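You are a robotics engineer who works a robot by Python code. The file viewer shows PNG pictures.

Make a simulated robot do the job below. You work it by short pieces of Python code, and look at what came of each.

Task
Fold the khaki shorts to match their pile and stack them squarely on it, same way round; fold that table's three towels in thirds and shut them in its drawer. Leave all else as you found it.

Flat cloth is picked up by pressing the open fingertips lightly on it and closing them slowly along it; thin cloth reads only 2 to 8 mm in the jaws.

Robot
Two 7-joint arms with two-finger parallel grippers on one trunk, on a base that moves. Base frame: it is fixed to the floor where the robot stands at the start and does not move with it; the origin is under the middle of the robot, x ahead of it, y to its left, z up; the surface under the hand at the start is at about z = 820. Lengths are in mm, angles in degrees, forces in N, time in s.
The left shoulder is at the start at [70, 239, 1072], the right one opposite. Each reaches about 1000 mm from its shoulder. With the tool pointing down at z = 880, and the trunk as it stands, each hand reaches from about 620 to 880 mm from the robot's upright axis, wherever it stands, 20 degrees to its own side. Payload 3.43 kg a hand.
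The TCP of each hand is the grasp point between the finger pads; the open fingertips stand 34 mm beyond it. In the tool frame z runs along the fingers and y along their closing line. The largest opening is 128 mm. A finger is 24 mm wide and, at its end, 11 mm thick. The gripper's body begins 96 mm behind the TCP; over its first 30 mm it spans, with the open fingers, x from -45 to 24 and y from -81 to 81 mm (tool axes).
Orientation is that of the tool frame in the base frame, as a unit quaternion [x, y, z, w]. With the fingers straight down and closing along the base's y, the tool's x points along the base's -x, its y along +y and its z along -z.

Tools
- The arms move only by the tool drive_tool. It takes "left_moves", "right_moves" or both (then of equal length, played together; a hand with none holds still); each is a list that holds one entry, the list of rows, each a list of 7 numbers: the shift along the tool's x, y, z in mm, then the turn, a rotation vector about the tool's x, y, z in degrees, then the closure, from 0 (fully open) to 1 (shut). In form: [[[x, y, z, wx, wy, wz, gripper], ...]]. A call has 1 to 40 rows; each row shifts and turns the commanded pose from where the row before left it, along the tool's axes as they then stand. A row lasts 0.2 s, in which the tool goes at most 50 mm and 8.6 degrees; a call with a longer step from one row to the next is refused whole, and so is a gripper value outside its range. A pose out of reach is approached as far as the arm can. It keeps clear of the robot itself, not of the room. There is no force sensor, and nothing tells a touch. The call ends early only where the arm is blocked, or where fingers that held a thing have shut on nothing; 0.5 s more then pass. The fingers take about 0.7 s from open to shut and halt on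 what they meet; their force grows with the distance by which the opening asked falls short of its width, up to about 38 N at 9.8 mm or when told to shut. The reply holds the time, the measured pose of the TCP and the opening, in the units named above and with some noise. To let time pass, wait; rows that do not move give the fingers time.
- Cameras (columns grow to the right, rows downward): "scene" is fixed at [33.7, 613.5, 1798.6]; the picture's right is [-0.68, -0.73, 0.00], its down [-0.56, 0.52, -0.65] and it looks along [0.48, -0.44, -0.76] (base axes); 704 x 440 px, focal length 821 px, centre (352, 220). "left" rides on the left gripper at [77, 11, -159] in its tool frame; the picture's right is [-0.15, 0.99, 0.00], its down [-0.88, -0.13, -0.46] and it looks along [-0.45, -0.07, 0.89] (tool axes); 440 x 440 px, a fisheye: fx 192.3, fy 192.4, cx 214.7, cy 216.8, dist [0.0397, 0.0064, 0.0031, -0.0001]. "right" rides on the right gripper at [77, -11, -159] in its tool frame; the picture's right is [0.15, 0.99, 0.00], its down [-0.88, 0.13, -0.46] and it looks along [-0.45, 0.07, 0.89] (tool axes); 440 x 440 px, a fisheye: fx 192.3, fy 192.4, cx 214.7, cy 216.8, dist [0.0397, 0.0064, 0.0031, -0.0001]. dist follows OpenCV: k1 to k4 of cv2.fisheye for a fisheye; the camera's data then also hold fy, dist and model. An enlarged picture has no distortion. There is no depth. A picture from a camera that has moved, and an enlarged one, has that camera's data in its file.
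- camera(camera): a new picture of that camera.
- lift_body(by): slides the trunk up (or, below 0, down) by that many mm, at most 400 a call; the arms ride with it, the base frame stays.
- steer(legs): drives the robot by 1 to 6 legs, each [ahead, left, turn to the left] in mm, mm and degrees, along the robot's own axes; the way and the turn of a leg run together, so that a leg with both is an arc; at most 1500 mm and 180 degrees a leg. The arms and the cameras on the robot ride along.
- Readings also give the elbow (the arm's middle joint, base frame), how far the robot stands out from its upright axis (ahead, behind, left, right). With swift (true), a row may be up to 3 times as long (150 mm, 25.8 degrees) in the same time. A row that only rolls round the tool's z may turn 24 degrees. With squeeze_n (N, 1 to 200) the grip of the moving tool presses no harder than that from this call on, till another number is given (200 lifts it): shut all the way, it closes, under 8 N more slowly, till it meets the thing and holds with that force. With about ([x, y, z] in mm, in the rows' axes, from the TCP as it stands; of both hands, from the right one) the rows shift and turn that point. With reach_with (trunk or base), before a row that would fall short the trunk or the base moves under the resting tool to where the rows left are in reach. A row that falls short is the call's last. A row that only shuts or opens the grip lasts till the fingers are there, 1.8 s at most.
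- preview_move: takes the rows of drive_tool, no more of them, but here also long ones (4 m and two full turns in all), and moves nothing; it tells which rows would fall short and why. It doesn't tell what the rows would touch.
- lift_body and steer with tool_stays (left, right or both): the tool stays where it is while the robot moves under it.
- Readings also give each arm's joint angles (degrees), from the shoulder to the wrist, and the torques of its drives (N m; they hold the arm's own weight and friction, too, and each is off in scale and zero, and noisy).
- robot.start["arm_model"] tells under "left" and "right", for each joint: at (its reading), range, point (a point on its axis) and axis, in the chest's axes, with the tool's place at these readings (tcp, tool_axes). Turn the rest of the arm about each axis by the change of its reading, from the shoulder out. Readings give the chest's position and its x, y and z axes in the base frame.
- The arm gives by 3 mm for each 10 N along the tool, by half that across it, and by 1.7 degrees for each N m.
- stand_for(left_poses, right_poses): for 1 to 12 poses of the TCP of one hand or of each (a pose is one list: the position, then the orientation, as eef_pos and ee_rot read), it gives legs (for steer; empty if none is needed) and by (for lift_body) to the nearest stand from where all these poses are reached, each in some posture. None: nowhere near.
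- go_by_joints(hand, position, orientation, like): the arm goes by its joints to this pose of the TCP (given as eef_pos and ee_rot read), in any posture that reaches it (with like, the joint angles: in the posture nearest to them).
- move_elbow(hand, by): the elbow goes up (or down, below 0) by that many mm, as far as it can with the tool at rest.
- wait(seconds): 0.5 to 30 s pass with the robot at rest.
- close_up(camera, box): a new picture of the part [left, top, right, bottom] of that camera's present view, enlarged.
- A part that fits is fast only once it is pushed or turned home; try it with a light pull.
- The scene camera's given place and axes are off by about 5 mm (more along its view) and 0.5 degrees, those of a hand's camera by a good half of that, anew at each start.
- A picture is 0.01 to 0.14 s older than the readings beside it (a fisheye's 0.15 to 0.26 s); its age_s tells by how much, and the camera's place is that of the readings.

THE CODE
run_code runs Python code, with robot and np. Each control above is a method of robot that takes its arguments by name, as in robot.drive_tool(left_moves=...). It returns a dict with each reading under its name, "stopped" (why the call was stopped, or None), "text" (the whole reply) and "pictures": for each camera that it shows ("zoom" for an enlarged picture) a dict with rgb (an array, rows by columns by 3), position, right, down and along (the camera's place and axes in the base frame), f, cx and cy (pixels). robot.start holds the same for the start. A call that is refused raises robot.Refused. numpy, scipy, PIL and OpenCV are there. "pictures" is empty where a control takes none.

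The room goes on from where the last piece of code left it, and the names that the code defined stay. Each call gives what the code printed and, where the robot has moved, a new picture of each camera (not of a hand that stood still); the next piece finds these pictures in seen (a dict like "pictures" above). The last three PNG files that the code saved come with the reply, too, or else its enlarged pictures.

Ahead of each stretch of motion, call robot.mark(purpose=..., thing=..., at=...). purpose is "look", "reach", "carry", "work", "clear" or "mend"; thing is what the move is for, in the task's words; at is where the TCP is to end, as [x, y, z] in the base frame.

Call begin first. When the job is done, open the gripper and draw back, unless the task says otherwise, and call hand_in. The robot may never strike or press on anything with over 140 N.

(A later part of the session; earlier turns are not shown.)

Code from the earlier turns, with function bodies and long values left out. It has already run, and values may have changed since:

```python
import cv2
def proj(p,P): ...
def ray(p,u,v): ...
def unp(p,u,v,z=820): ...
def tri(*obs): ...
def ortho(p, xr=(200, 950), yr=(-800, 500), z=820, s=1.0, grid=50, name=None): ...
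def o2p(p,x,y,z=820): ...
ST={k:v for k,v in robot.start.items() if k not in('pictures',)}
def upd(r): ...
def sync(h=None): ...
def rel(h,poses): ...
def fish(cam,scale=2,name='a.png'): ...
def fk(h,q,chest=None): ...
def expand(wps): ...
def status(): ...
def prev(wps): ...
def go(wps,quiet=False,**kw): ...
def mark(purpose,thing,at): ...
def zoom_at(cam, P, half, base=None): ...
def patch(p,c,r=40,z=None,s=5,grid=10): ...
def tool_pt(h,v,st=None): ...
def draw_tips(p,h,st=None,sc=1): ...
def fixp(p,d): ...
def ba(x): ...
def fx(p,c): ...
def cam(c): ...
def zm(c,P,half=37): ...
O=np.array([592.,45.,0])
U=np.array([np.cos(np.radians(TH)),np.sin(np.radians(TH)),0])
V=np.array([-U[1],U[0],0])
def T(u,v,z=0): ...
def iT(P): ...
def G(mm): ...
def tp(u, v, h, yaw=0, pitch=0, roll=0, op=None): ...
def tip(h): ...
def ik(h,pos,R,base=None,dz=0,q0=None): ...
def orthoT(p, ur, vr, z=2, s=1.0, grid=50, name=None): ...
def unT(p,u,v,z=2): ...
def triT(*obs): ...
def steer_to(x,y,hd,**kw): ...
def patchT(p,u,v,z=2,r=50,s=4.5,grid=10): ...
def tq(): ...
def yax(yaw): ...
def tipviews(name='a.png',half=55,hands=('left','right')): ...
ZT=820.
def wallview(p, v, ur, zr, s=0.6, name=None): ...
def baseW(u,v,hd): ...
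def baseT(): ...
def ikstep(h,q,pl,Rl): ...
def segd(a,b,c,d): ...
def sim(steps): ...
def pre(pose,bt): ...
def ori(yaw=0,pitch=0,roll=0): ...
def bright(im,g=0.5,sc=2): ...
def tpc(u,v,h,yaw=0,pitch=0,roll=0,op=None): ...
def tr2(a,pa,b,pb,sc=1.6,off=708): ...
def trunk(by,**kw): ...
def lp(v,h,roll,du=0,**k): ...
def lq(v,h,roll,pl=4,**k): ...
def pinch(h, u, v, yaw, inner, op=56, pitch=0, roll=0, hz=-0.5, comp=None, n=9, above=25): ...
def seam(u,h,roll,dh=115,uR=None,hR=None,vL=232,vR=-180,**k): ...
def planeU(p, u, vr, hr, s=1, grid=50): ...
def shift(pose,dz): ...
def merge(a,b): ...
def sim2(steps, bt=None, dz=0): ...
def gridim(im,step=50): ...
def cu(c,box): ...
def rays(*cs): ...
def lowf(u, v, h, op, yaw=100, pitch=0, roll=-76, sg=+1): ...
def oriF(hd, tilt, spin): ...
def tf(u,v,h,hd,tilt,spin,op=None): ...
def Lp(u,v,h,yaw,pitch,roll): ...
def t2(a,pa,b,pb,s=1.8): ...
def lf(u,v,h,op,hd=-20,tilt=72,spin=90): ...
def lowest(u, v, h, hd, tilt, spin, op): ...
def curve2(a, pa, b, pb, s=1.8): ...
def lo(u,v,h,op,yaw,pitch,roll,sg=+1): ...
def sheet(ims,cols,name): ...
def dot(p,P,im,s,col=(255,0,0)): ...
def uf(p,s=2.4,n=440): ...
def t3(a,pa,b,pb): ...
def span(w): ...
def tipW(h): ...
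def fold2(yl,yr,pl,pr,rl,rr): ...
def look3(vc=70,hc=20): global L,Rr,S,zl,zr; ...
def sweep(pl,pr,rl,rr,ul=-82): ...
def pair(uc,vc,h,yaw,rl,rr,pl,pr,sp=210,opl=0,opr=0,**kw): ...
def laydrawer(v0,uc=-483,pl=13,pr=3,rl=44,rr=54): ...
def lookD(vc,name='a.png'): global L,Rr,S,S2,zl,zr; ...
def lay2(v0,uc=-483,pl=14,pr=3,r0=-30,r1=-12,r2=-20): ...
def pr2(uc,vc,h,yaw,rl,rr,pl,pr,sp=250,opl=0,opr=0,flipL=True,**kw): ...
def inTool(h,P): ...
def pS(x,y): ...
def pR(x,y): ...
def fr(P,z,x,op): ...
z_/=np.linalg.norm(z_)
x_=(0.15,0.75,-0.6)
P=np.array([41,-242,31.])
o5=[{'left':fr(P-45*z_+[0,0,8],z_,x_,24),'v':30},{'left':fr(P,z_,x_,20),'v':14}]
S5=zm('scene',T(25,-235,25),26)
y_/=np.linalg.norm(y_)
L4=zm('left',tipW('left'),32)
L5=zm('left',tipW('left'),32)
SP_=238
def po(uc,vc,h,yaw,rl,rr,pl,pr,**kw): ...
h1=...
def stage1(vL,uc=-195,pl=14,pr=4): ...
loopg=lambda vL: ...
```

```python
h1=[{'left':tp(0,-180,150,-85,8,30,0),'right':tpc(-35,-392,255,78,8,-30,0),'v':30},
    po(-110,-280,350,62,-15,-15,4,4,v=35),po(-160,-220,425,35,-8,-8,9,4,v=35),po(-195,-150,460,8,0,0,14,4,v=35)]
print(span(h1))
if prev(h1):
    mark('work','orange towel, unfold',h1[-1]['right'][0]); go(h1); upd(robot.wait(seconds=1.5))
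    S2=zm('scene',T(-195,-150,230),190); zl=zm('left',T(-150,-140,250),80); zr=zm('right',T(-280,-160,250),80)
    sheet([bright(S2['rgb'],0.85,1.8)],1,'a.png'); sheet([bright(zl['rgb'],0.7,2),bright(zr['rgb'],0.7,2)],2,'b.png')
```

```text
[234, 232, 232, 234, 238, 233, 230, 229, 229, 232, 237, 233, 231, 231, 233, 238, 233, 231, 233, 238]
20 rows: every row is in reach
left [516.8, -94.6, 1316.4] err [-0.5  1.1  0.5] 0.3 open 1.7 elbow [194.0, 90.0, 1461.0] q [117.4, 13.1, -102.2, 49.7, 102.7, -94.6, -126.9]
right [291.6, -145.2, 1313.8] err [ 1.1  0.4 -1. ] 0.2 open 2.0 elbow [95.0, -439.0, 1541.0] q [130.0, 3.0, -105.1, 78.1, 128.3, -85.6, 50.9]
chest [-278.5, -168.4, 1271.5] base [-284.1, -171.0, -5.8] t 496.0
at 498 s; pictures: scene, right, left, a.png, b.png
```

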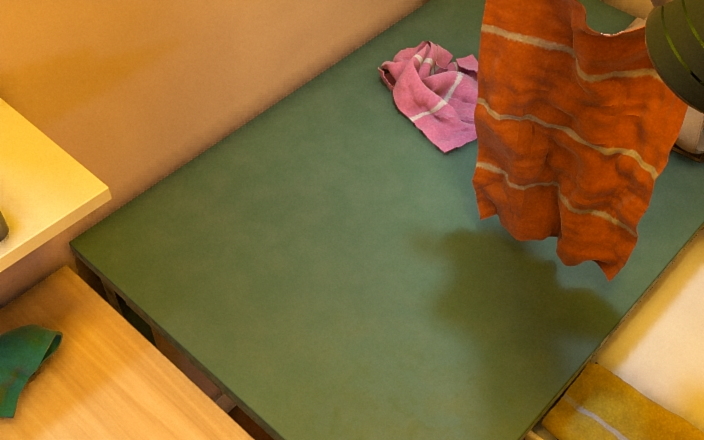

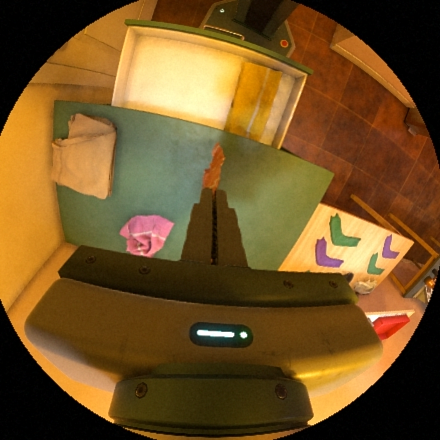

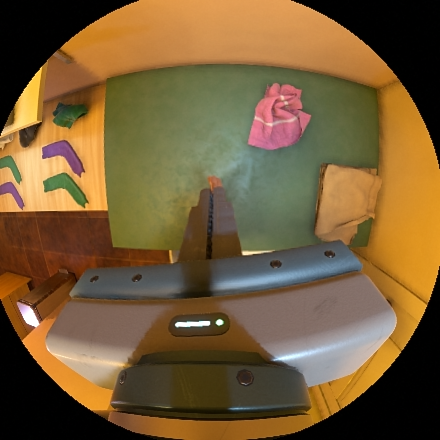

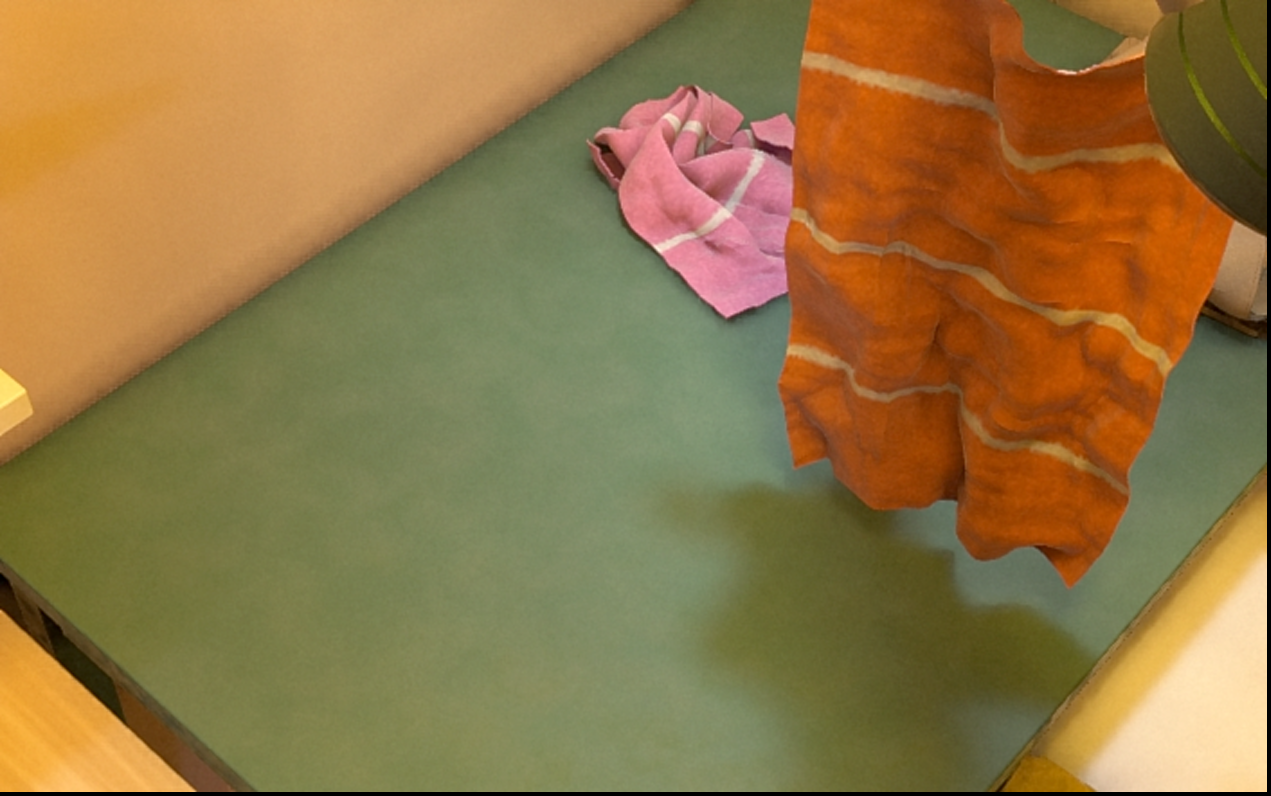

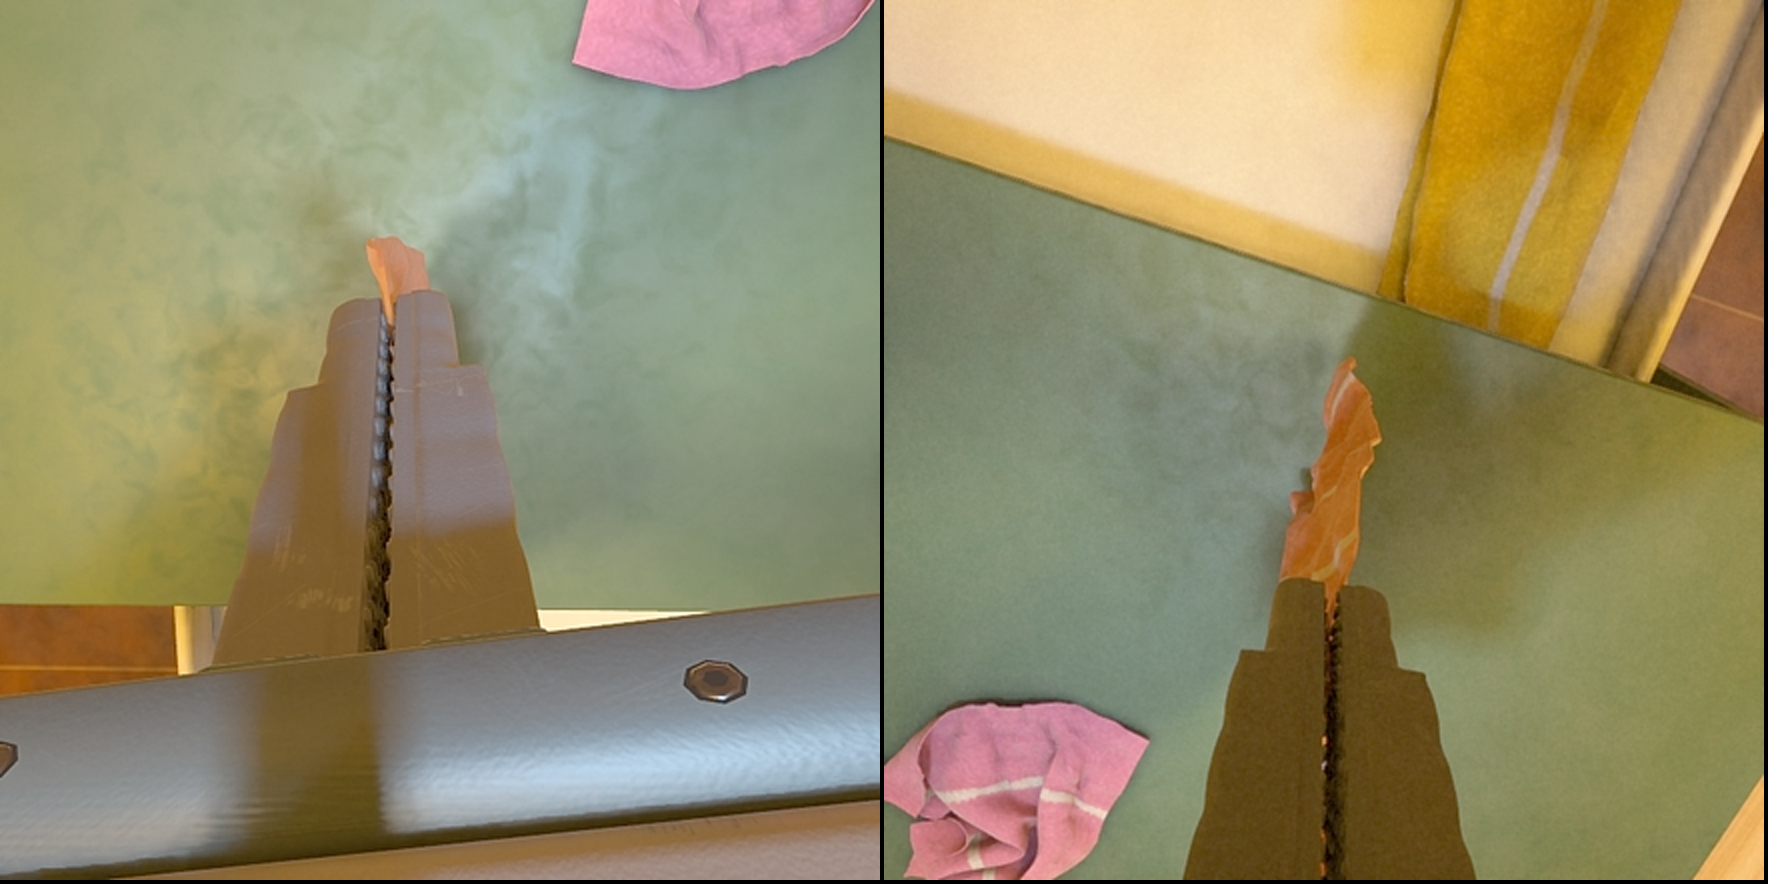

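```python
def planeV(p,A,B,sr,hr,s=1.5,grid=20):
    A=np.array(A[:2],float); d=np.array(B[:2],float)-A; d/=np.linalg.norm(d)
    ss=np.arange(sr[0],sr[1],1/s); hs=np.arange(hr[1],hr[0],-1/s); Sg,H=np.meshgrid(ss,hs)
    u=A[0]+Sg*d[0]; v=A[1]+Sg*d[1]
    W=O[None,None,:]*[1,1,0]+u[...,None]*U+v[...,None]*V; W[...,2]=ZT+H
    uv=proj(p,W).astype(np.float32); im=cv2.remap(np.ascontiguousarray(p['rgb']).astype(np.uint8),uv[...,0],uv[...,1],cv2.INTER_CUBIC)
    im=bright(im,0.8,1); ov=im.copy()
    for x in range(int(np.ceil(sr[0]/grid))*grid,sr[1]+1,grid):
        c=int((x-sr[0])*s); cv2.line(ov,(c,0),(c,im.shape[0]),(255,255,255),1)
    for y in range(int(np.ceil(hr[0]/grid))*grid,hr[1]+1,grid):
        r=int((hr[1]-y)*s); cv2.line(ov,(0,r),(im.shape[1],r),(255,255,255),1)
    im=cv2.addWeighted(ov,0.25,im,0.75,0)
    for x in range(int(np.ceil(sr[0]/40))*40,sr[1]+1,40): cv2.putText(im,str(x),(int((x-sr[0])*s)-12,12),0,0.4,(0,255,255),1,cv2.LINE_AA)
    for y in range(int(np.ceil(hr[0]/40))*40,hr[1]+1,40): cv2.putText(im,str(y),(2,int((hr[1]-y)*s)+4),0,0.4,(0,255,255),1,cv2.LINE_AA)
    return im
print(O,U,V,tip('left'),tip('right'))
sheet([planeV(S2,tip('left'),tip('right'),(-80,320),(-20,500),1.8)],1,'a.png')
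```

```text
[592.  45.   0.] [0.99705275 0.07671903 0.        ] [-0.07671903  0.99705275  0.        ] [ -77.6 -132.1  463.5] [-312.4 -166.1  460. ]
at 498 s; pictures: a.png
```

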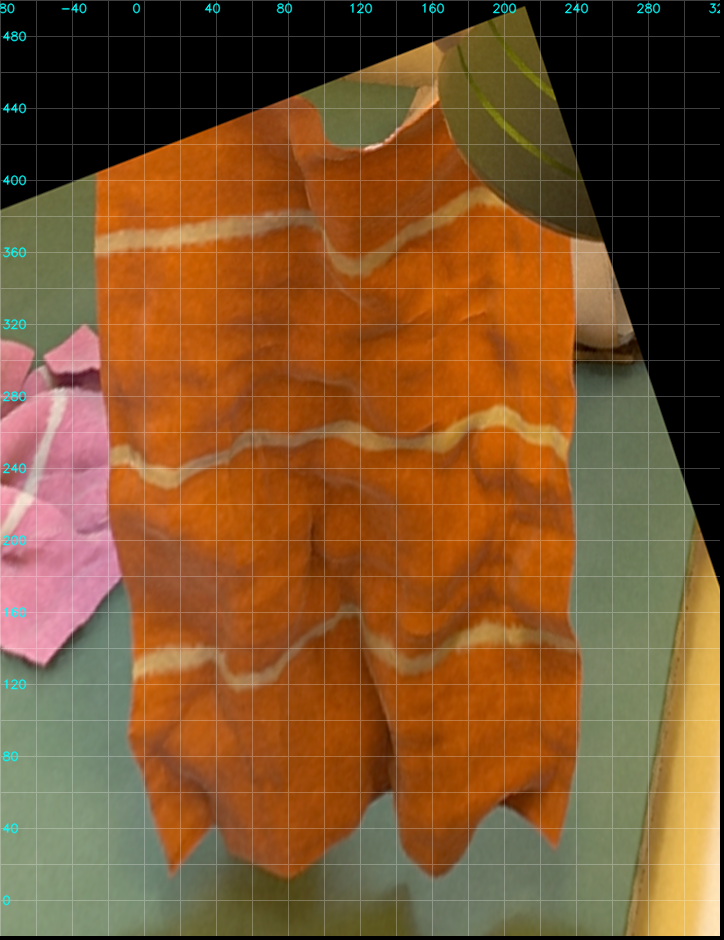

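```python
SP_=256; uc=-198
s1=[po(uc,-160,446,3,2,2,12,4,v=12),po(uc,-200,412,0,4,4,12,4,v=20),po(uc,-262,396,0,5,5,12,4,v=22),po(uc,-305,342,0,4,4,12,4,v=24),po(uc,-342,296,0,2,2,12,4,v=24)]
if prev(s1):
    mark('work','orange towel, first fold',tp(-326,-45,15,0,4,-15,0)[0]); go(s1)
    S2=zm('scene',T(-195,-280,60),130); zr=zm('right',T(-280,-280,0),60); L=cam('left'); Rr=cam('right')
    sheet([bright(S2['rgb'],0.85,1.8)],1,'a.png'); sheet([orthoT(p,(-380,0),(-440,-100),z=3,s=1.6,grid=20) for p in(S2,zr)],2,'b.png')
```

```text
15 rows: left hand would fall short: row 9, 11, 13, 15 (row 9: the arm is stretched; short by 15.0 mm and 0.0 degrees; no clear posture reaches the last pose from here; it does with the base 71.0 mm ahead and -71.0 to the left; it does with the tool turned by [2.0, -30.0, -1.0] degrees about the base axes; with reach_with the robot looks for a place from which the rows are in reach)
at 499 s; pictures: scene
```

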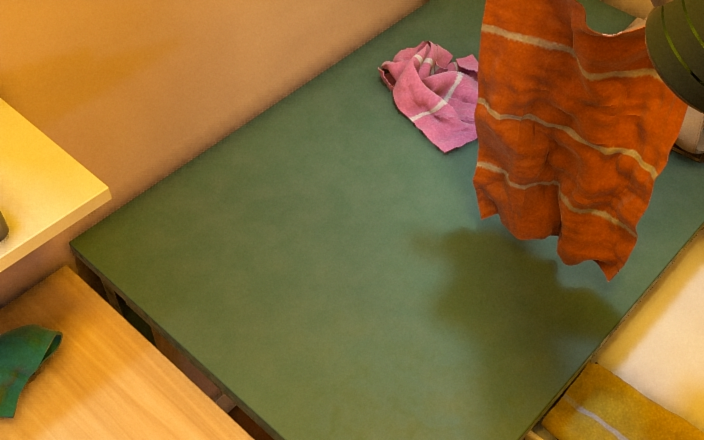

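```python
uc=-204
s1=[po(uc+4,-160,446,3,-4,0,15,4,v=12),po(uc,-200,412,0,-10,0,18,5,v=20),po(uc,-262,396,0,-17,-3,20,6,v=22),po(uc,-305,342,0,-21,-5,20,6,v=24),po(uc,-342,296,0,-24,-8,20,6,v=24)]
s2=[po(uc,-270,232,0,-20,-10,18,6,v=24),po(uc,-150,115,0,-18,-12,15,5,v=28),po(uc,-48,16,0,-22,-15,12,4,v=24)]
sim([('arms',s1+s2)])
if prev(s1+s2):
    mark('work','orange towel, first fold',tp(-326,-45,15,0,4,-15,0)[0]); go(s1)
    S2=zm('scene',T(-195,-280,60),130); zr=zm('right',T(-280,-280,0),60); L=cam('left'); Rr=cam('right')
    sheet([bright(S2['rgb'],0.85,1.8)],1,'a.png'); sheet([orthoT(p,(-380,0),(-440,-100),z=3,s=1.6,grid=20) for p in(S2,zr)],2,'b.png')
```

```text
gap 36 vmin -514 | l e0 q[115, 15, -100, 52, 103, -90, -129] el[-384, 84, 626] | r e0 q[131, 4, -106, 82, 129, -83, 58] el[-533, -450, 722]
  gap 51 vmin -548 | l e0 q[113, 17, -99, 61, 101, -80, -124] el[-376, 97, 607] | r e0 q[130, 8, -109, 90, 126, -78, 62] el[-537, -483, 717]
  gap 69 vmin -589 | l e0 q[110, 14, -98, 63, 100, -73, -118] el[-370, 79, 591] | r e0 q[131, 14, -112, 96, 122, -78, 61] el[-549, -524, 715]
  gap 82 vmin -616 | l e0 q[105, 12, -98, 64, 97, -65, -114] el[-360, 64, 558] | r e0 q[128, 17, -116, 102, 117, -74, 62] el[-545, -552, 695]
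  gap 88 vmin -631 | l e0 q[101, 10, -99, 63, 95, -59, -111] el[-354, 44, 528] | r e0 q[126, 19, -121, 106, 111, -71, 64] el[-540, -567, 678]
  gap 82 vmin -617 | l e0 q[98, 17, -102, 70, 93, -59, -113] el[-349, 97, 504] | r e0 q[121, 8, -122, 103, 108, -68, 73] el[-495, -492, 652]
  gap 69 vmin -539 | l e0 q[90, 29, -105, 75, 91, -53, -121] el[-358, 182, 444] | r e0 q[109, -11, -124, 90, 105, -65, 81] el[-448, -361, 565]
  gap 54 vmin -459 | l e0 q[80, 37, -102, 69, 99, -47, -140] el[-385, 244, 378] | r e0 q[83, -21, -111, 66, 85, -84, 79] el[-449, -282, 389]
33 rows: every row is in reach
left [530.8, -289.3, 1149.9] err [0.9 0.5 0.6] 0.2 open 1.7 elbow [231.0, 64.0, 1353.0] q [101.7, 10.1, -98.8, 63.1, 94.9, -59.3, -111.1]
right [284.5, -317.6, 1149.4] err [ 1.2 -0.6 -1.3] 0.2 open 2.0 elbow [91.0, -558.0, 1505.0] q [126.7, 18.6, -121.7, 105.7, 111.1, -70.5, 63.7]
chest [-278.4, -169.4, 1270.7] base [-284.1, -171.0, -5.8] t 502.6
at 503 s; pictures: scene, right, left, a.png, b.png
```

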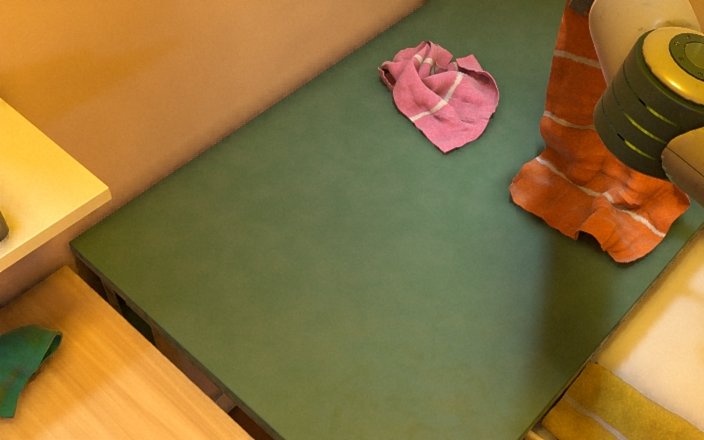

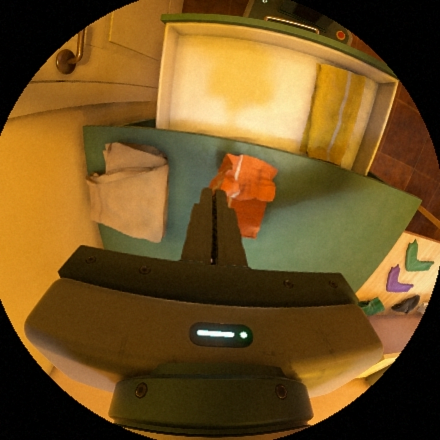

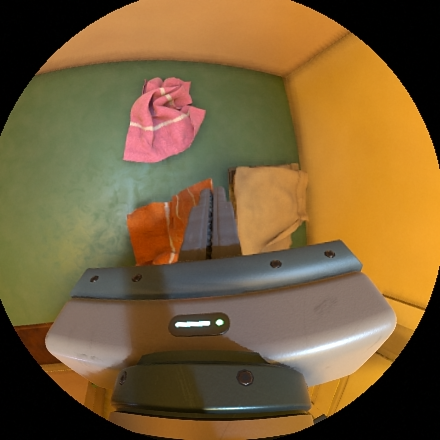

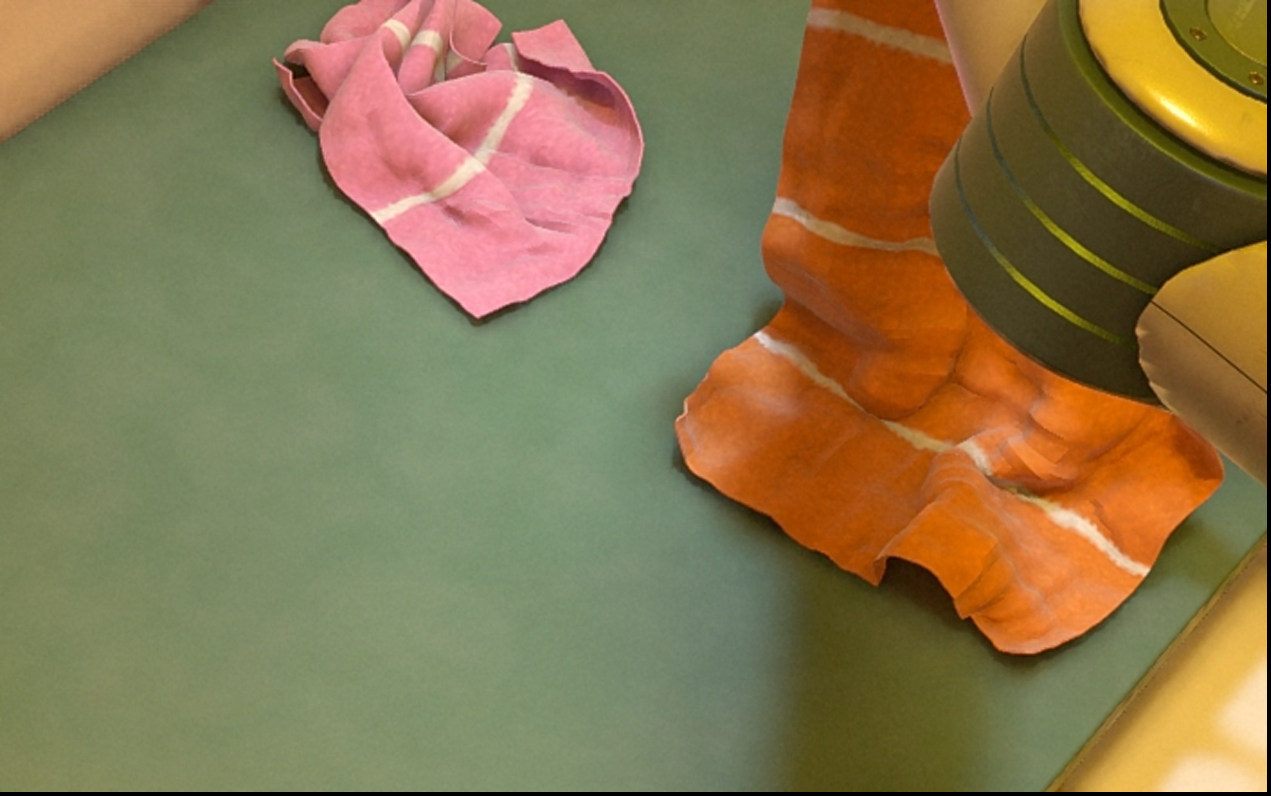

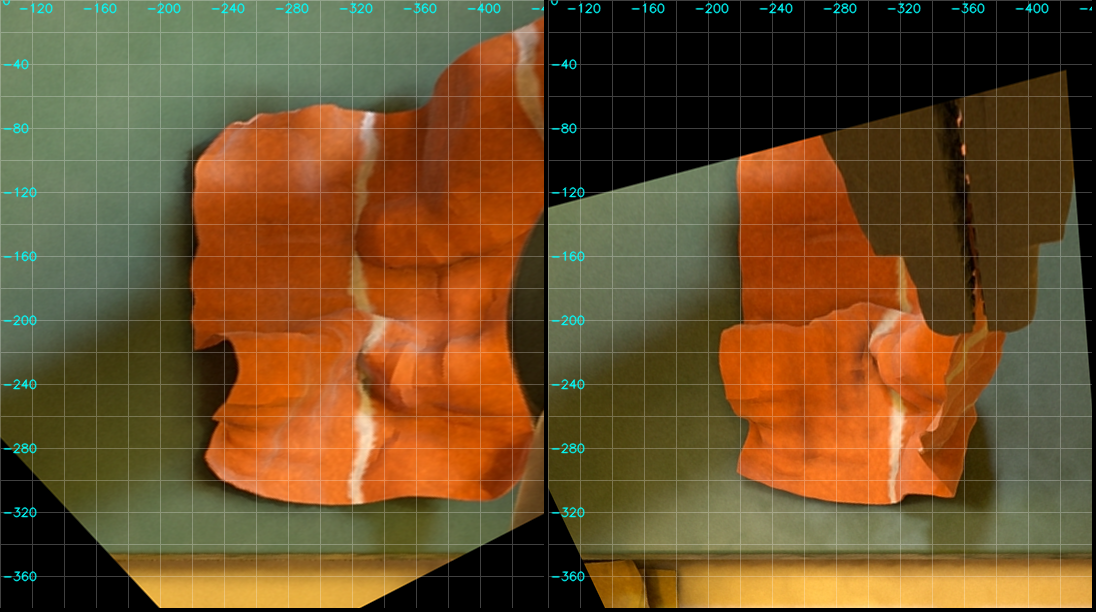

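```python
S3=zm('scene',T(-195,-270,10),70); zr=zm('right',T(-220,-270,10),36); zl=zm('left',T(-120,-260,10),36)
sheet([bright(S3['rgb'],0.75,2.2)],1,'a.png'); sheet([bright(zl['rgb'],0.65,2),bright(zr['rgb'],0.65,2)],2,'b.png')
x1=[po(-208,-415,224,0,-38,-18,22,6,v=28),po(-208,-330,128,0,-30,-12,20,6,v=28),po(-208,-405,32,0,-36,-14,22,6,v=28)]
sim([('arms',x1)]); print(prev(x1))
```

```text
gap 87 vmin -634 | l e0 q[93, 9, -99, 65, 87, -41, -102] el[-347, 31, 462] | r e0 q[123, 18, -131, 110, 101, -70, 67] el[-528, -569, 658]
  gap 89 vmin -625 | l e0 q[88, 15, -104, 69, 85, -42, -106] el[-345, 77, 429] | r e0 q[113, 11, -130, 107, 95, -61, 78] el[-476, -521, 595]
  gap 91 vmin -618 | l e0 q[78, 5, -104, 54, 81, -30, -106] el[-362, 6, 350] | r e0 q[105, 14, -138, 105, 83, -56, 79] el[-469, -554, 534]
14 rows: every row is in reach
True
at 503 s; pictures: scene, a.png, b.png
```

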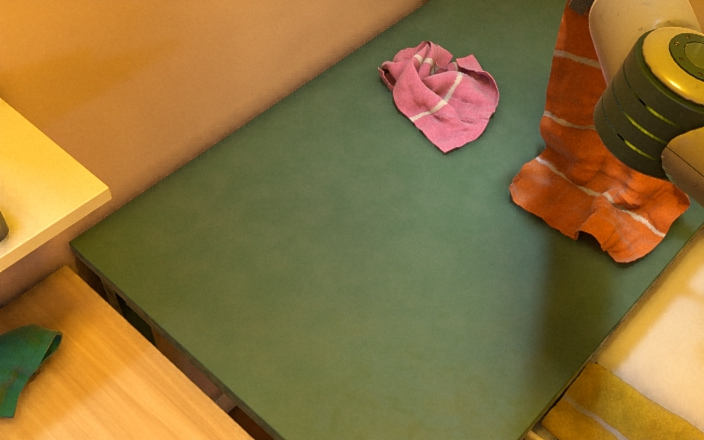

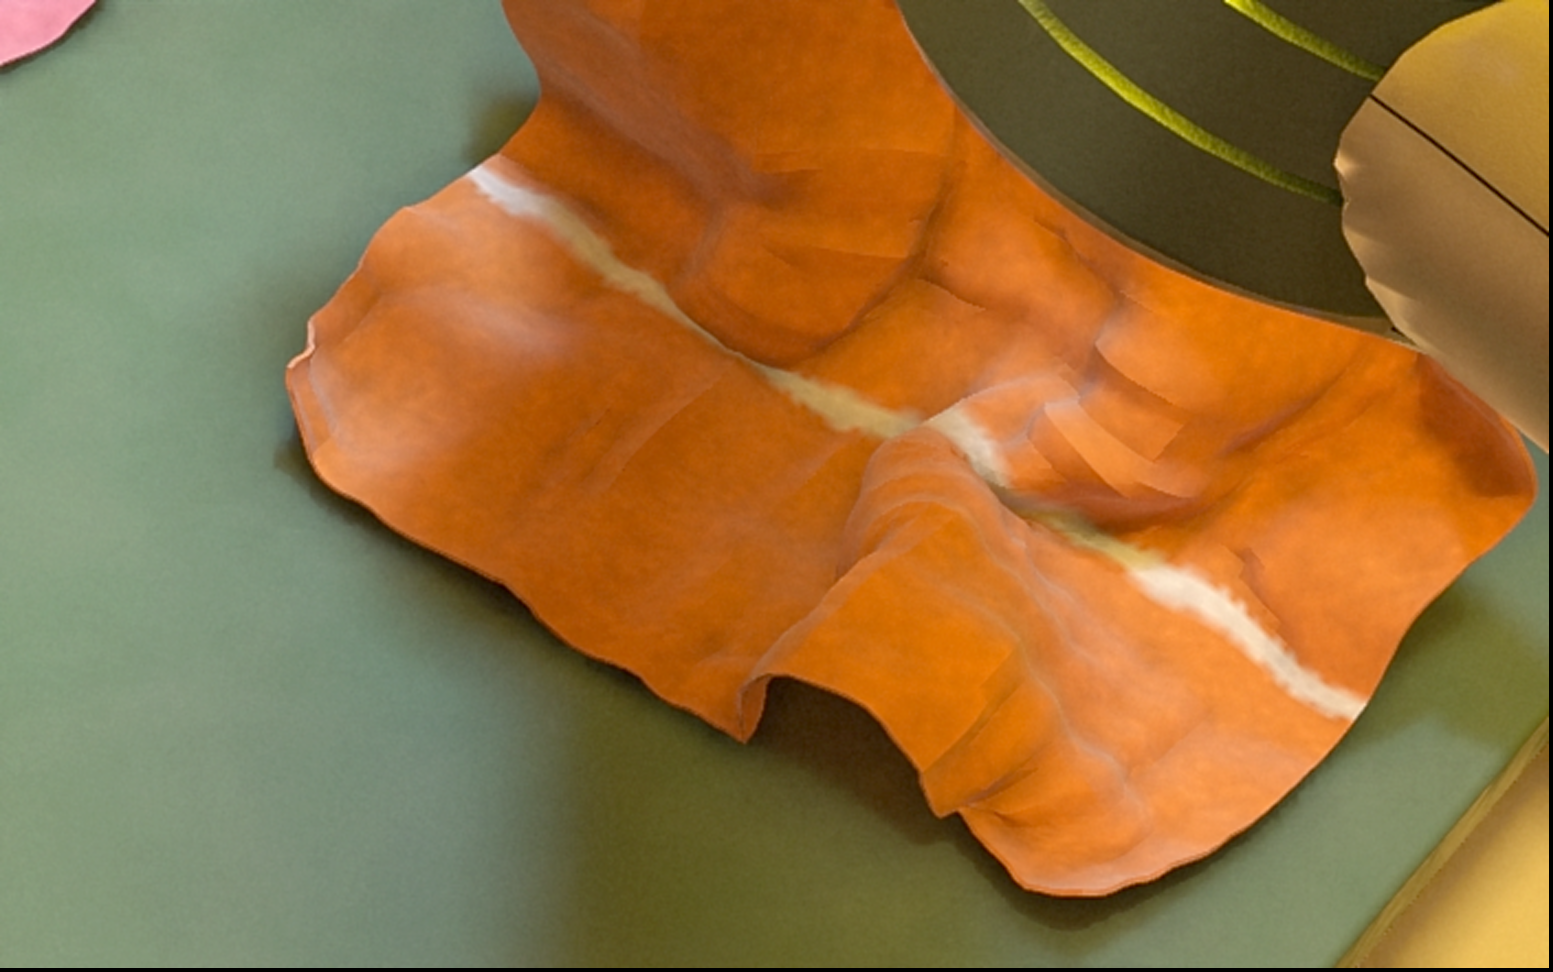

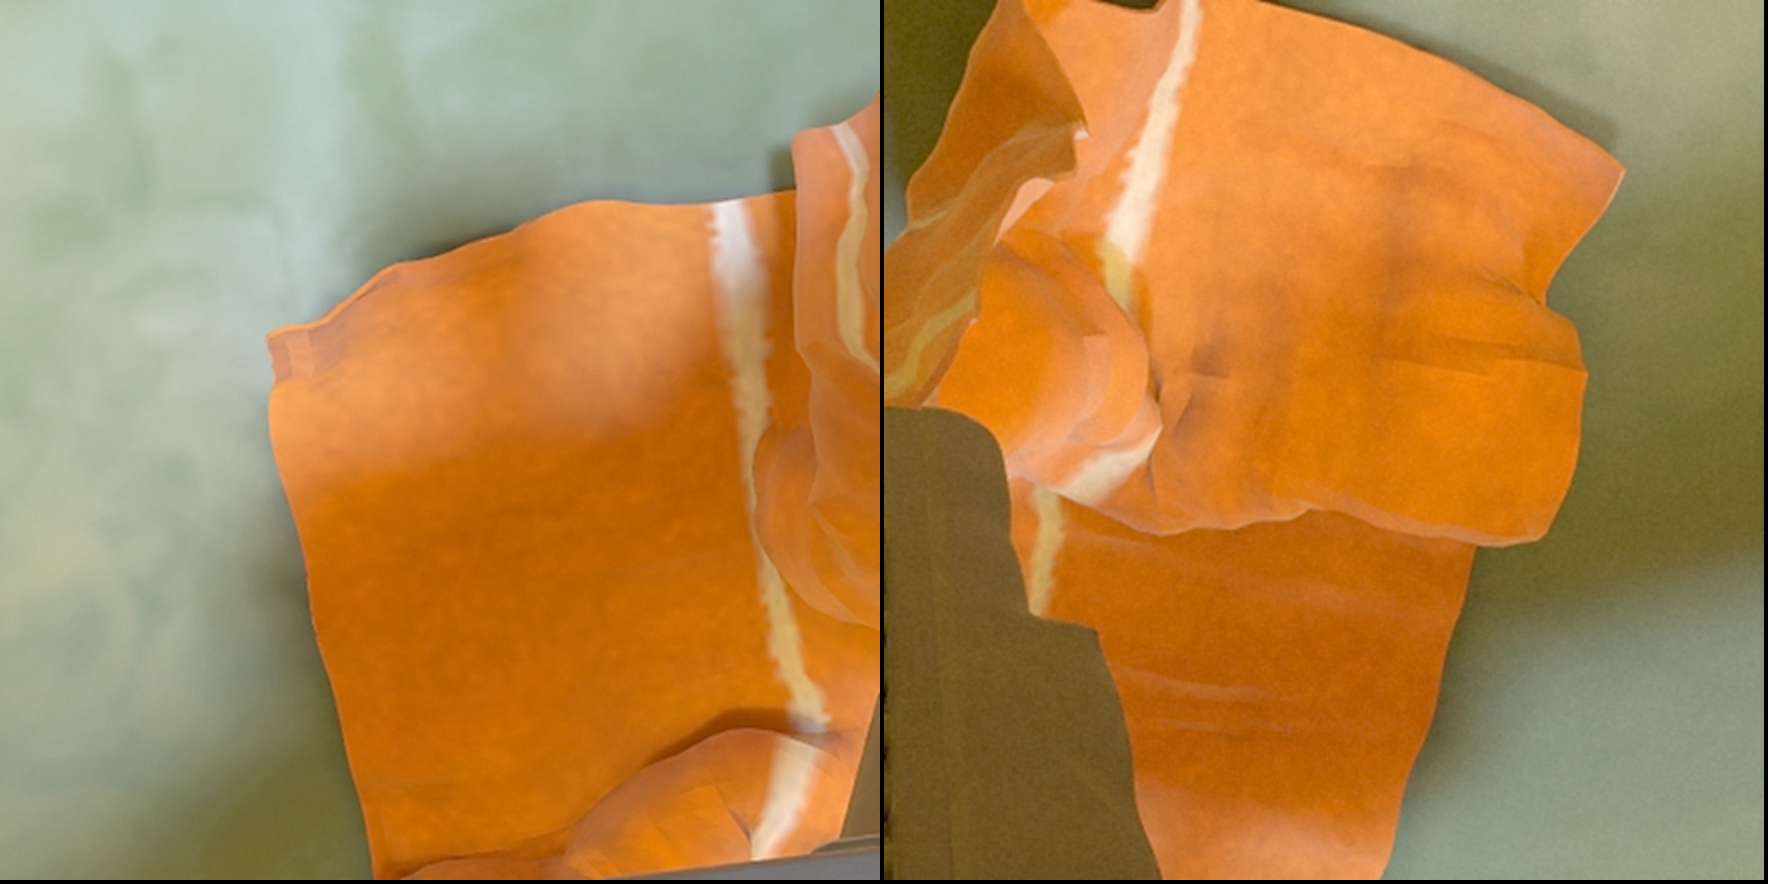

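```python
mark('mend','orange towel, pleated end',x1[-1]['right'][0])
x2=[po(-208,-405,32,0,-36,-14,22,6,opl=24,opr=24,n=2),{'left':(None,None,None),'n':1},po(-208,-372,85,0,-28,-12,20,6,opl=30,opr=30,v=28),
    {'left':tp(-100,-222,62,-180,-14,4,46),'right':tp(-286,-222,62,0,12,-2,46)}]
sim([('arms',x1+x2)])
if prev(x1+x2):
    go(x1+x2)
    zl=zm('left',T(-105,-240,8),45); zr=zm('right',T(-280,-240,8),45); S3=zm('scene',T(-195,-300,10),90)
    sheet([bright(zl['rgb'],0.7,2),bright(zr['rgb'],0.7,2)],2,'b.png'); sheet([bright(S3['rgb'],0.8,1.8)],1,'a.png')
```

```text
gap 87 vmin -634 | l e0 q[93, 9, -99, 65, 87, -41, -102] el[-347, 31, 462] | r e0 q[123, 18, -131, 110, 101, -70, 67] el[-528, -569, 658]
  gap 89 vmin -625 | l e0 q[88, 15, -104, 69, 85, -42, -106] el[-345, 77, 429] | r e0 q[113, 11, -130, 107, 95, -61, 78] el[-476, -521, 595]
  gap 91 vmin -618 | l e0 q[78, 5, -104, 54, 81, -30, -106] el[-362, 6, 350] | r e0 q[105, 14, -138, 105, 83, -56, 79] el[-469, -554, 534]
  gap 91 vmin -618 | l e0 q[78, 5, -104, 54, 81, -30, -106] el[-362, 6, 350] | r e0 q[105, 14, -138, 105, 83, -56, 79] el[-469, -554, 534]
  gap 91 vmin -618 | l e0 q[78, 5, -104, 54, 81, -30, -106] el[-362, 6, 350]
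  gap 88 vmin -616 | l e0 q[85, 7, -104, 59, 85, -41, -107] el[-351, 21, 401] | r e0 q[110, 14, -134, 107, 90, -58, 77] el[-476, -547, 569]
  gap 47 vmin -592 | l e0 q[90, 12, -112, 65, 88, -60, -113] el[-345, 61, 436] | r e0 q[103, 3, -128, 97, 87, -52, 84] el[-443, -466, 528]
24 rows: every row is in reach
left [501.3, -182.6, 917.6] err [ 0.4 -0.2 -0.2] 0.1 open 45.8 elbow [238.0, 80.0, 1261.0] q [90.4, 12.1, -112.6, 65.6, 87.8, -59.8, -112.5]
right [318.6, -198.1, 915.9] err [ 1.9 -0.4 -1.8] 0.4 open 45.5 elbow [183.0, -488.0, 1293.0] q [95.0, 8.1, -115.8, 96.5, 78.7, -64.6, 82.2]
chest [-278.2, -168.8, 1269.7] base [-284.1, -170.9, -5.8] t 509.4
at 509 s; pictures: scene, right, left, b.png, a.png
```

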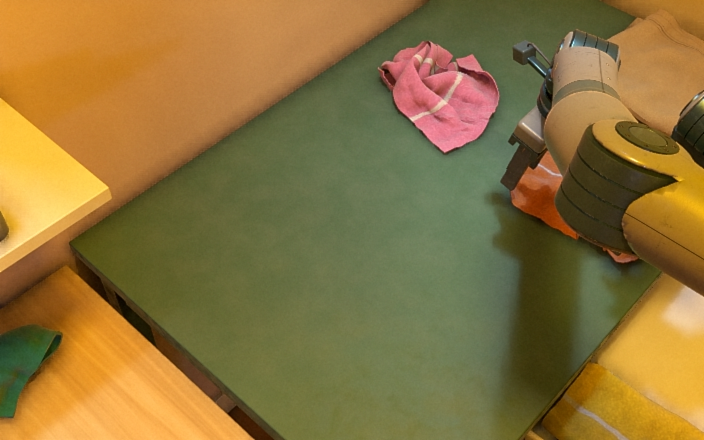

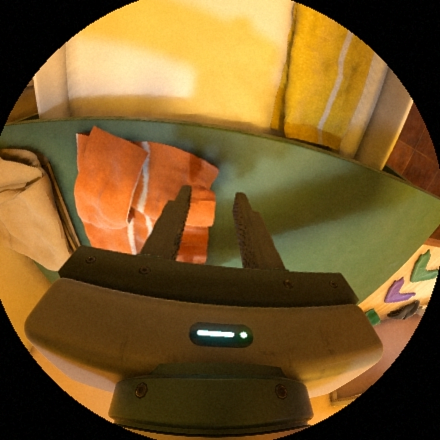

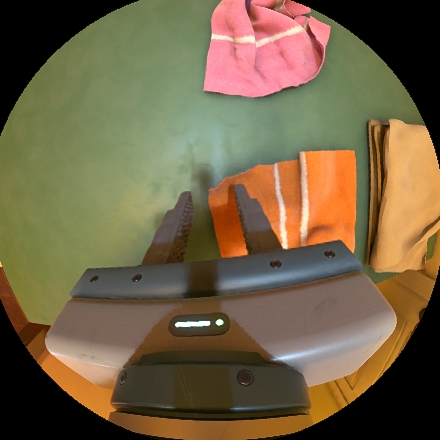

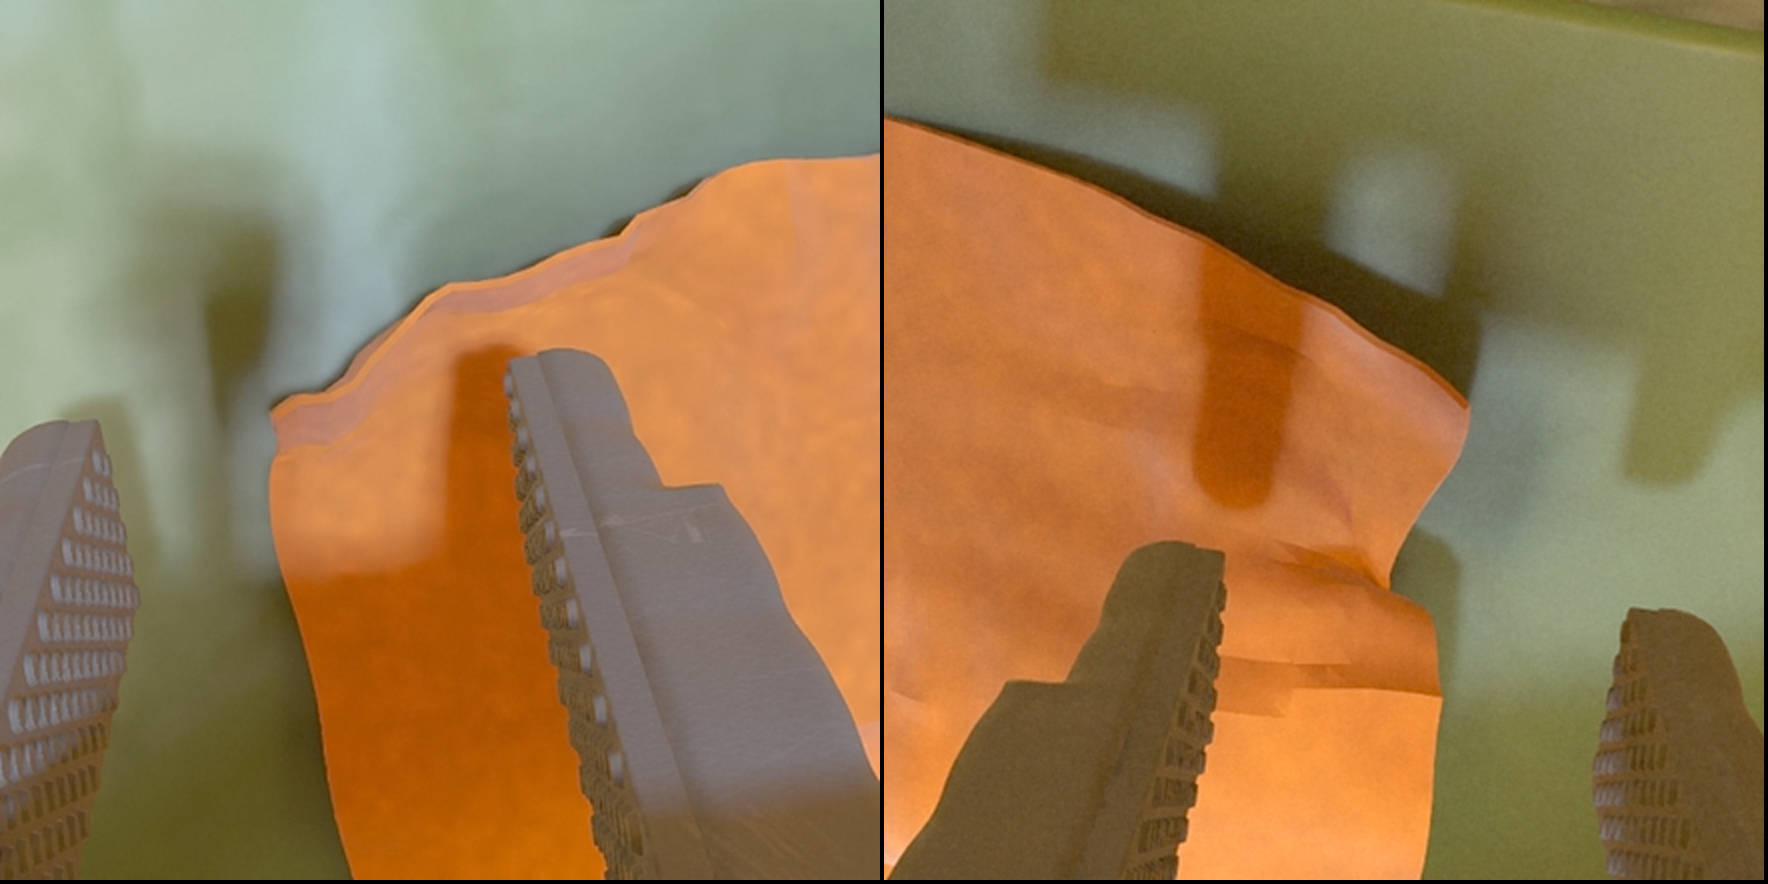

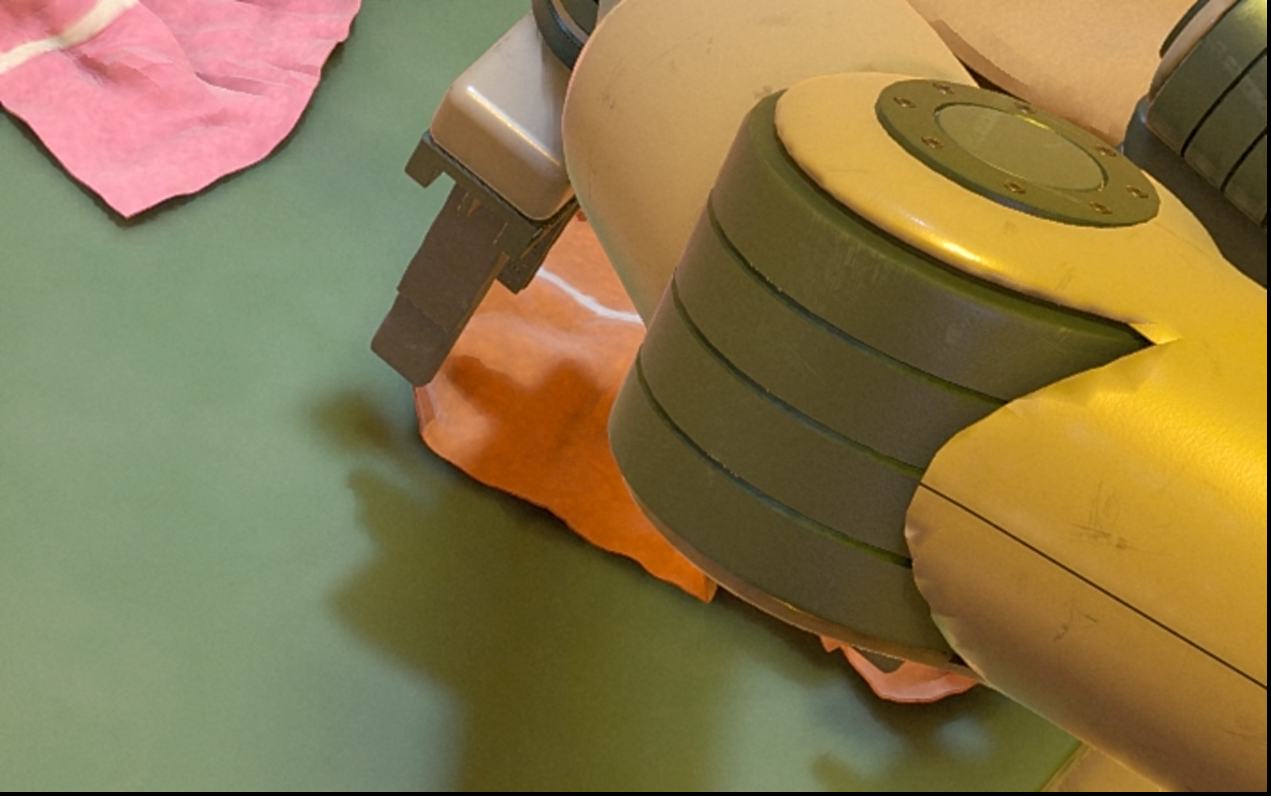

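```python
print('far',t3(S3,(417/1.8,390/1.8),zl,(270/2,412/2)),t3(S3,(424/1.8,435/1.8),zl,(272/2,462/2)))
print('near',t3(S3,(905/1.8,700/1.8),zr,(584/2,405/2)),t3(S3,(880/1.8,695/1.8),zr,(584/2,405/2)),t3(S3,(843/1.8,655/1.8),zr,(506/2,588/2)))
L=cam('left'); Rr=cam('right')
sheet([orthoT(p,(-360,-30),(-500,-170),z=6,s=2.0,grid=20) for p in(L,Rr)],2,'a.png')
```

```text
far ([-96.0, -218.0, 26.0], 1.0) ([-104.0, -216.0, 9.0], 1.8)
near ([-296.0, -221.0, 16.0], 0.5) ([-290.0, -222.0, 9.0], 3.2) ([-268.0, -227.0, 14.0], 2.0)
at 509 s; pictures: a.png
```

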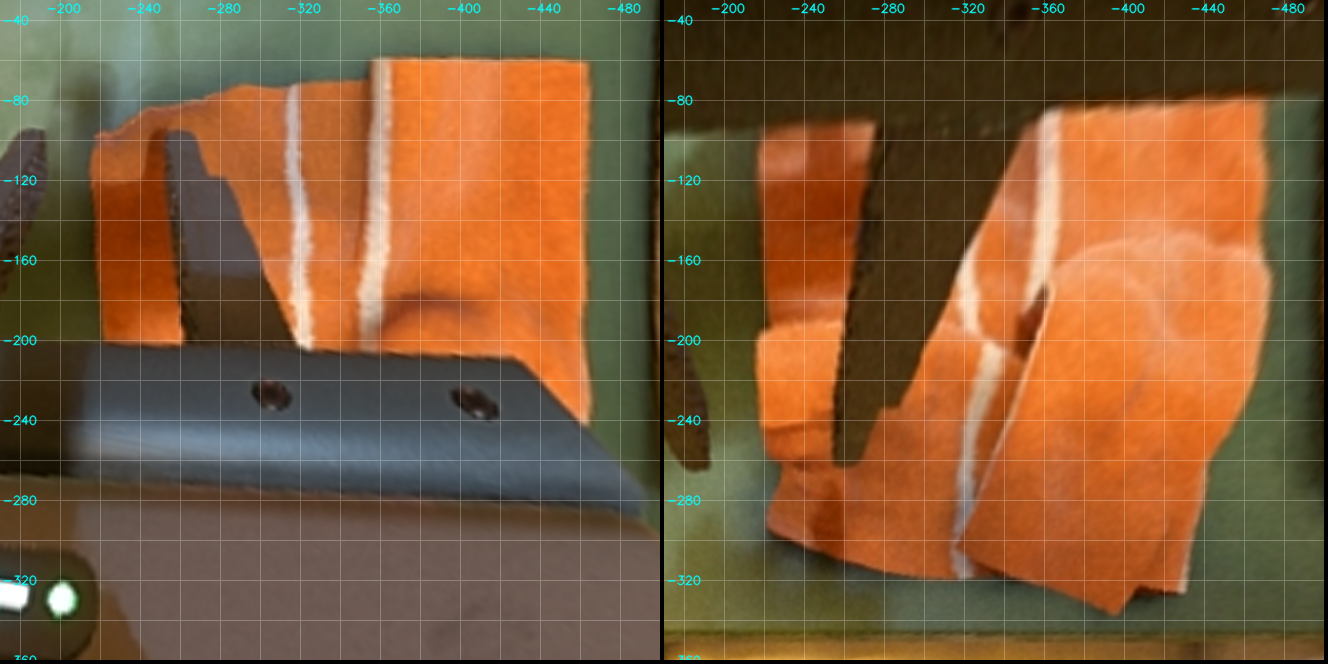

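```python
dl,cl=pinch('left',-115,-215,-180,1,op=40,pitch=-13,hz=-1,n=6); dr,cr=pinch('right',-285,-223,0,-1,op=40,pitch=10,hz=-1,n=6)
w=merge(dl,dr)+merge(cl,cr)
if prev(w):
    go(w); print(tip('left'),tip('right'))
    zl=zm('left',tipW('left'),32); zr=zm('right',tipW('right'),32)
    st=[{'left':tp(-88,-215,55,-180,-13,0,0),'right':tp(-312,-219,55,0,8,0,0),'v':16}]
    if min(ST['left_opening'],ST['right_opening'])>0.8: go(st)
    zl2=zm('left',T(-150,-230,45),70); zr2=zm('right',T(-240,-230,45),70); S3=zm('scene',T(-195,-260,30),80)
    sheet([bright(z['rgb'],0.7,1.1) for z in(zl,zr,zl2,zr2)],4,'b.png'); sheet([bright(S3['rgb'],0.8,1.6)],1,'a.png')
```

```text
10 rows: every row is in reach
left [487.9, -194.2, 856.5] err [0.5 0.5 1.2] 0.2 open 0.0 elbow [236.0, 44.0, 1225.0] q [85.5, 7.1, -115.4, 59.5, 86.5, -59.6, -112.5]
right [321.8, -214.9, 857.0] err [1.5 0.7 1.9] 0.3 open 2.0 elbow [181.0, -502.0, 1248.0] q [88.8, 10.0, -117.2, 92.5, 76.1, -60.3, 78.8]
chest [-279.3, -168.6, 1271.6] base [-284.1, -170.9, -5.8] t 511.7
[-114.6 -230.6    3.4] [-283.4 -238.4    3.5]
at 512 s; pictures: scene, right, left, b.png, a.png
```

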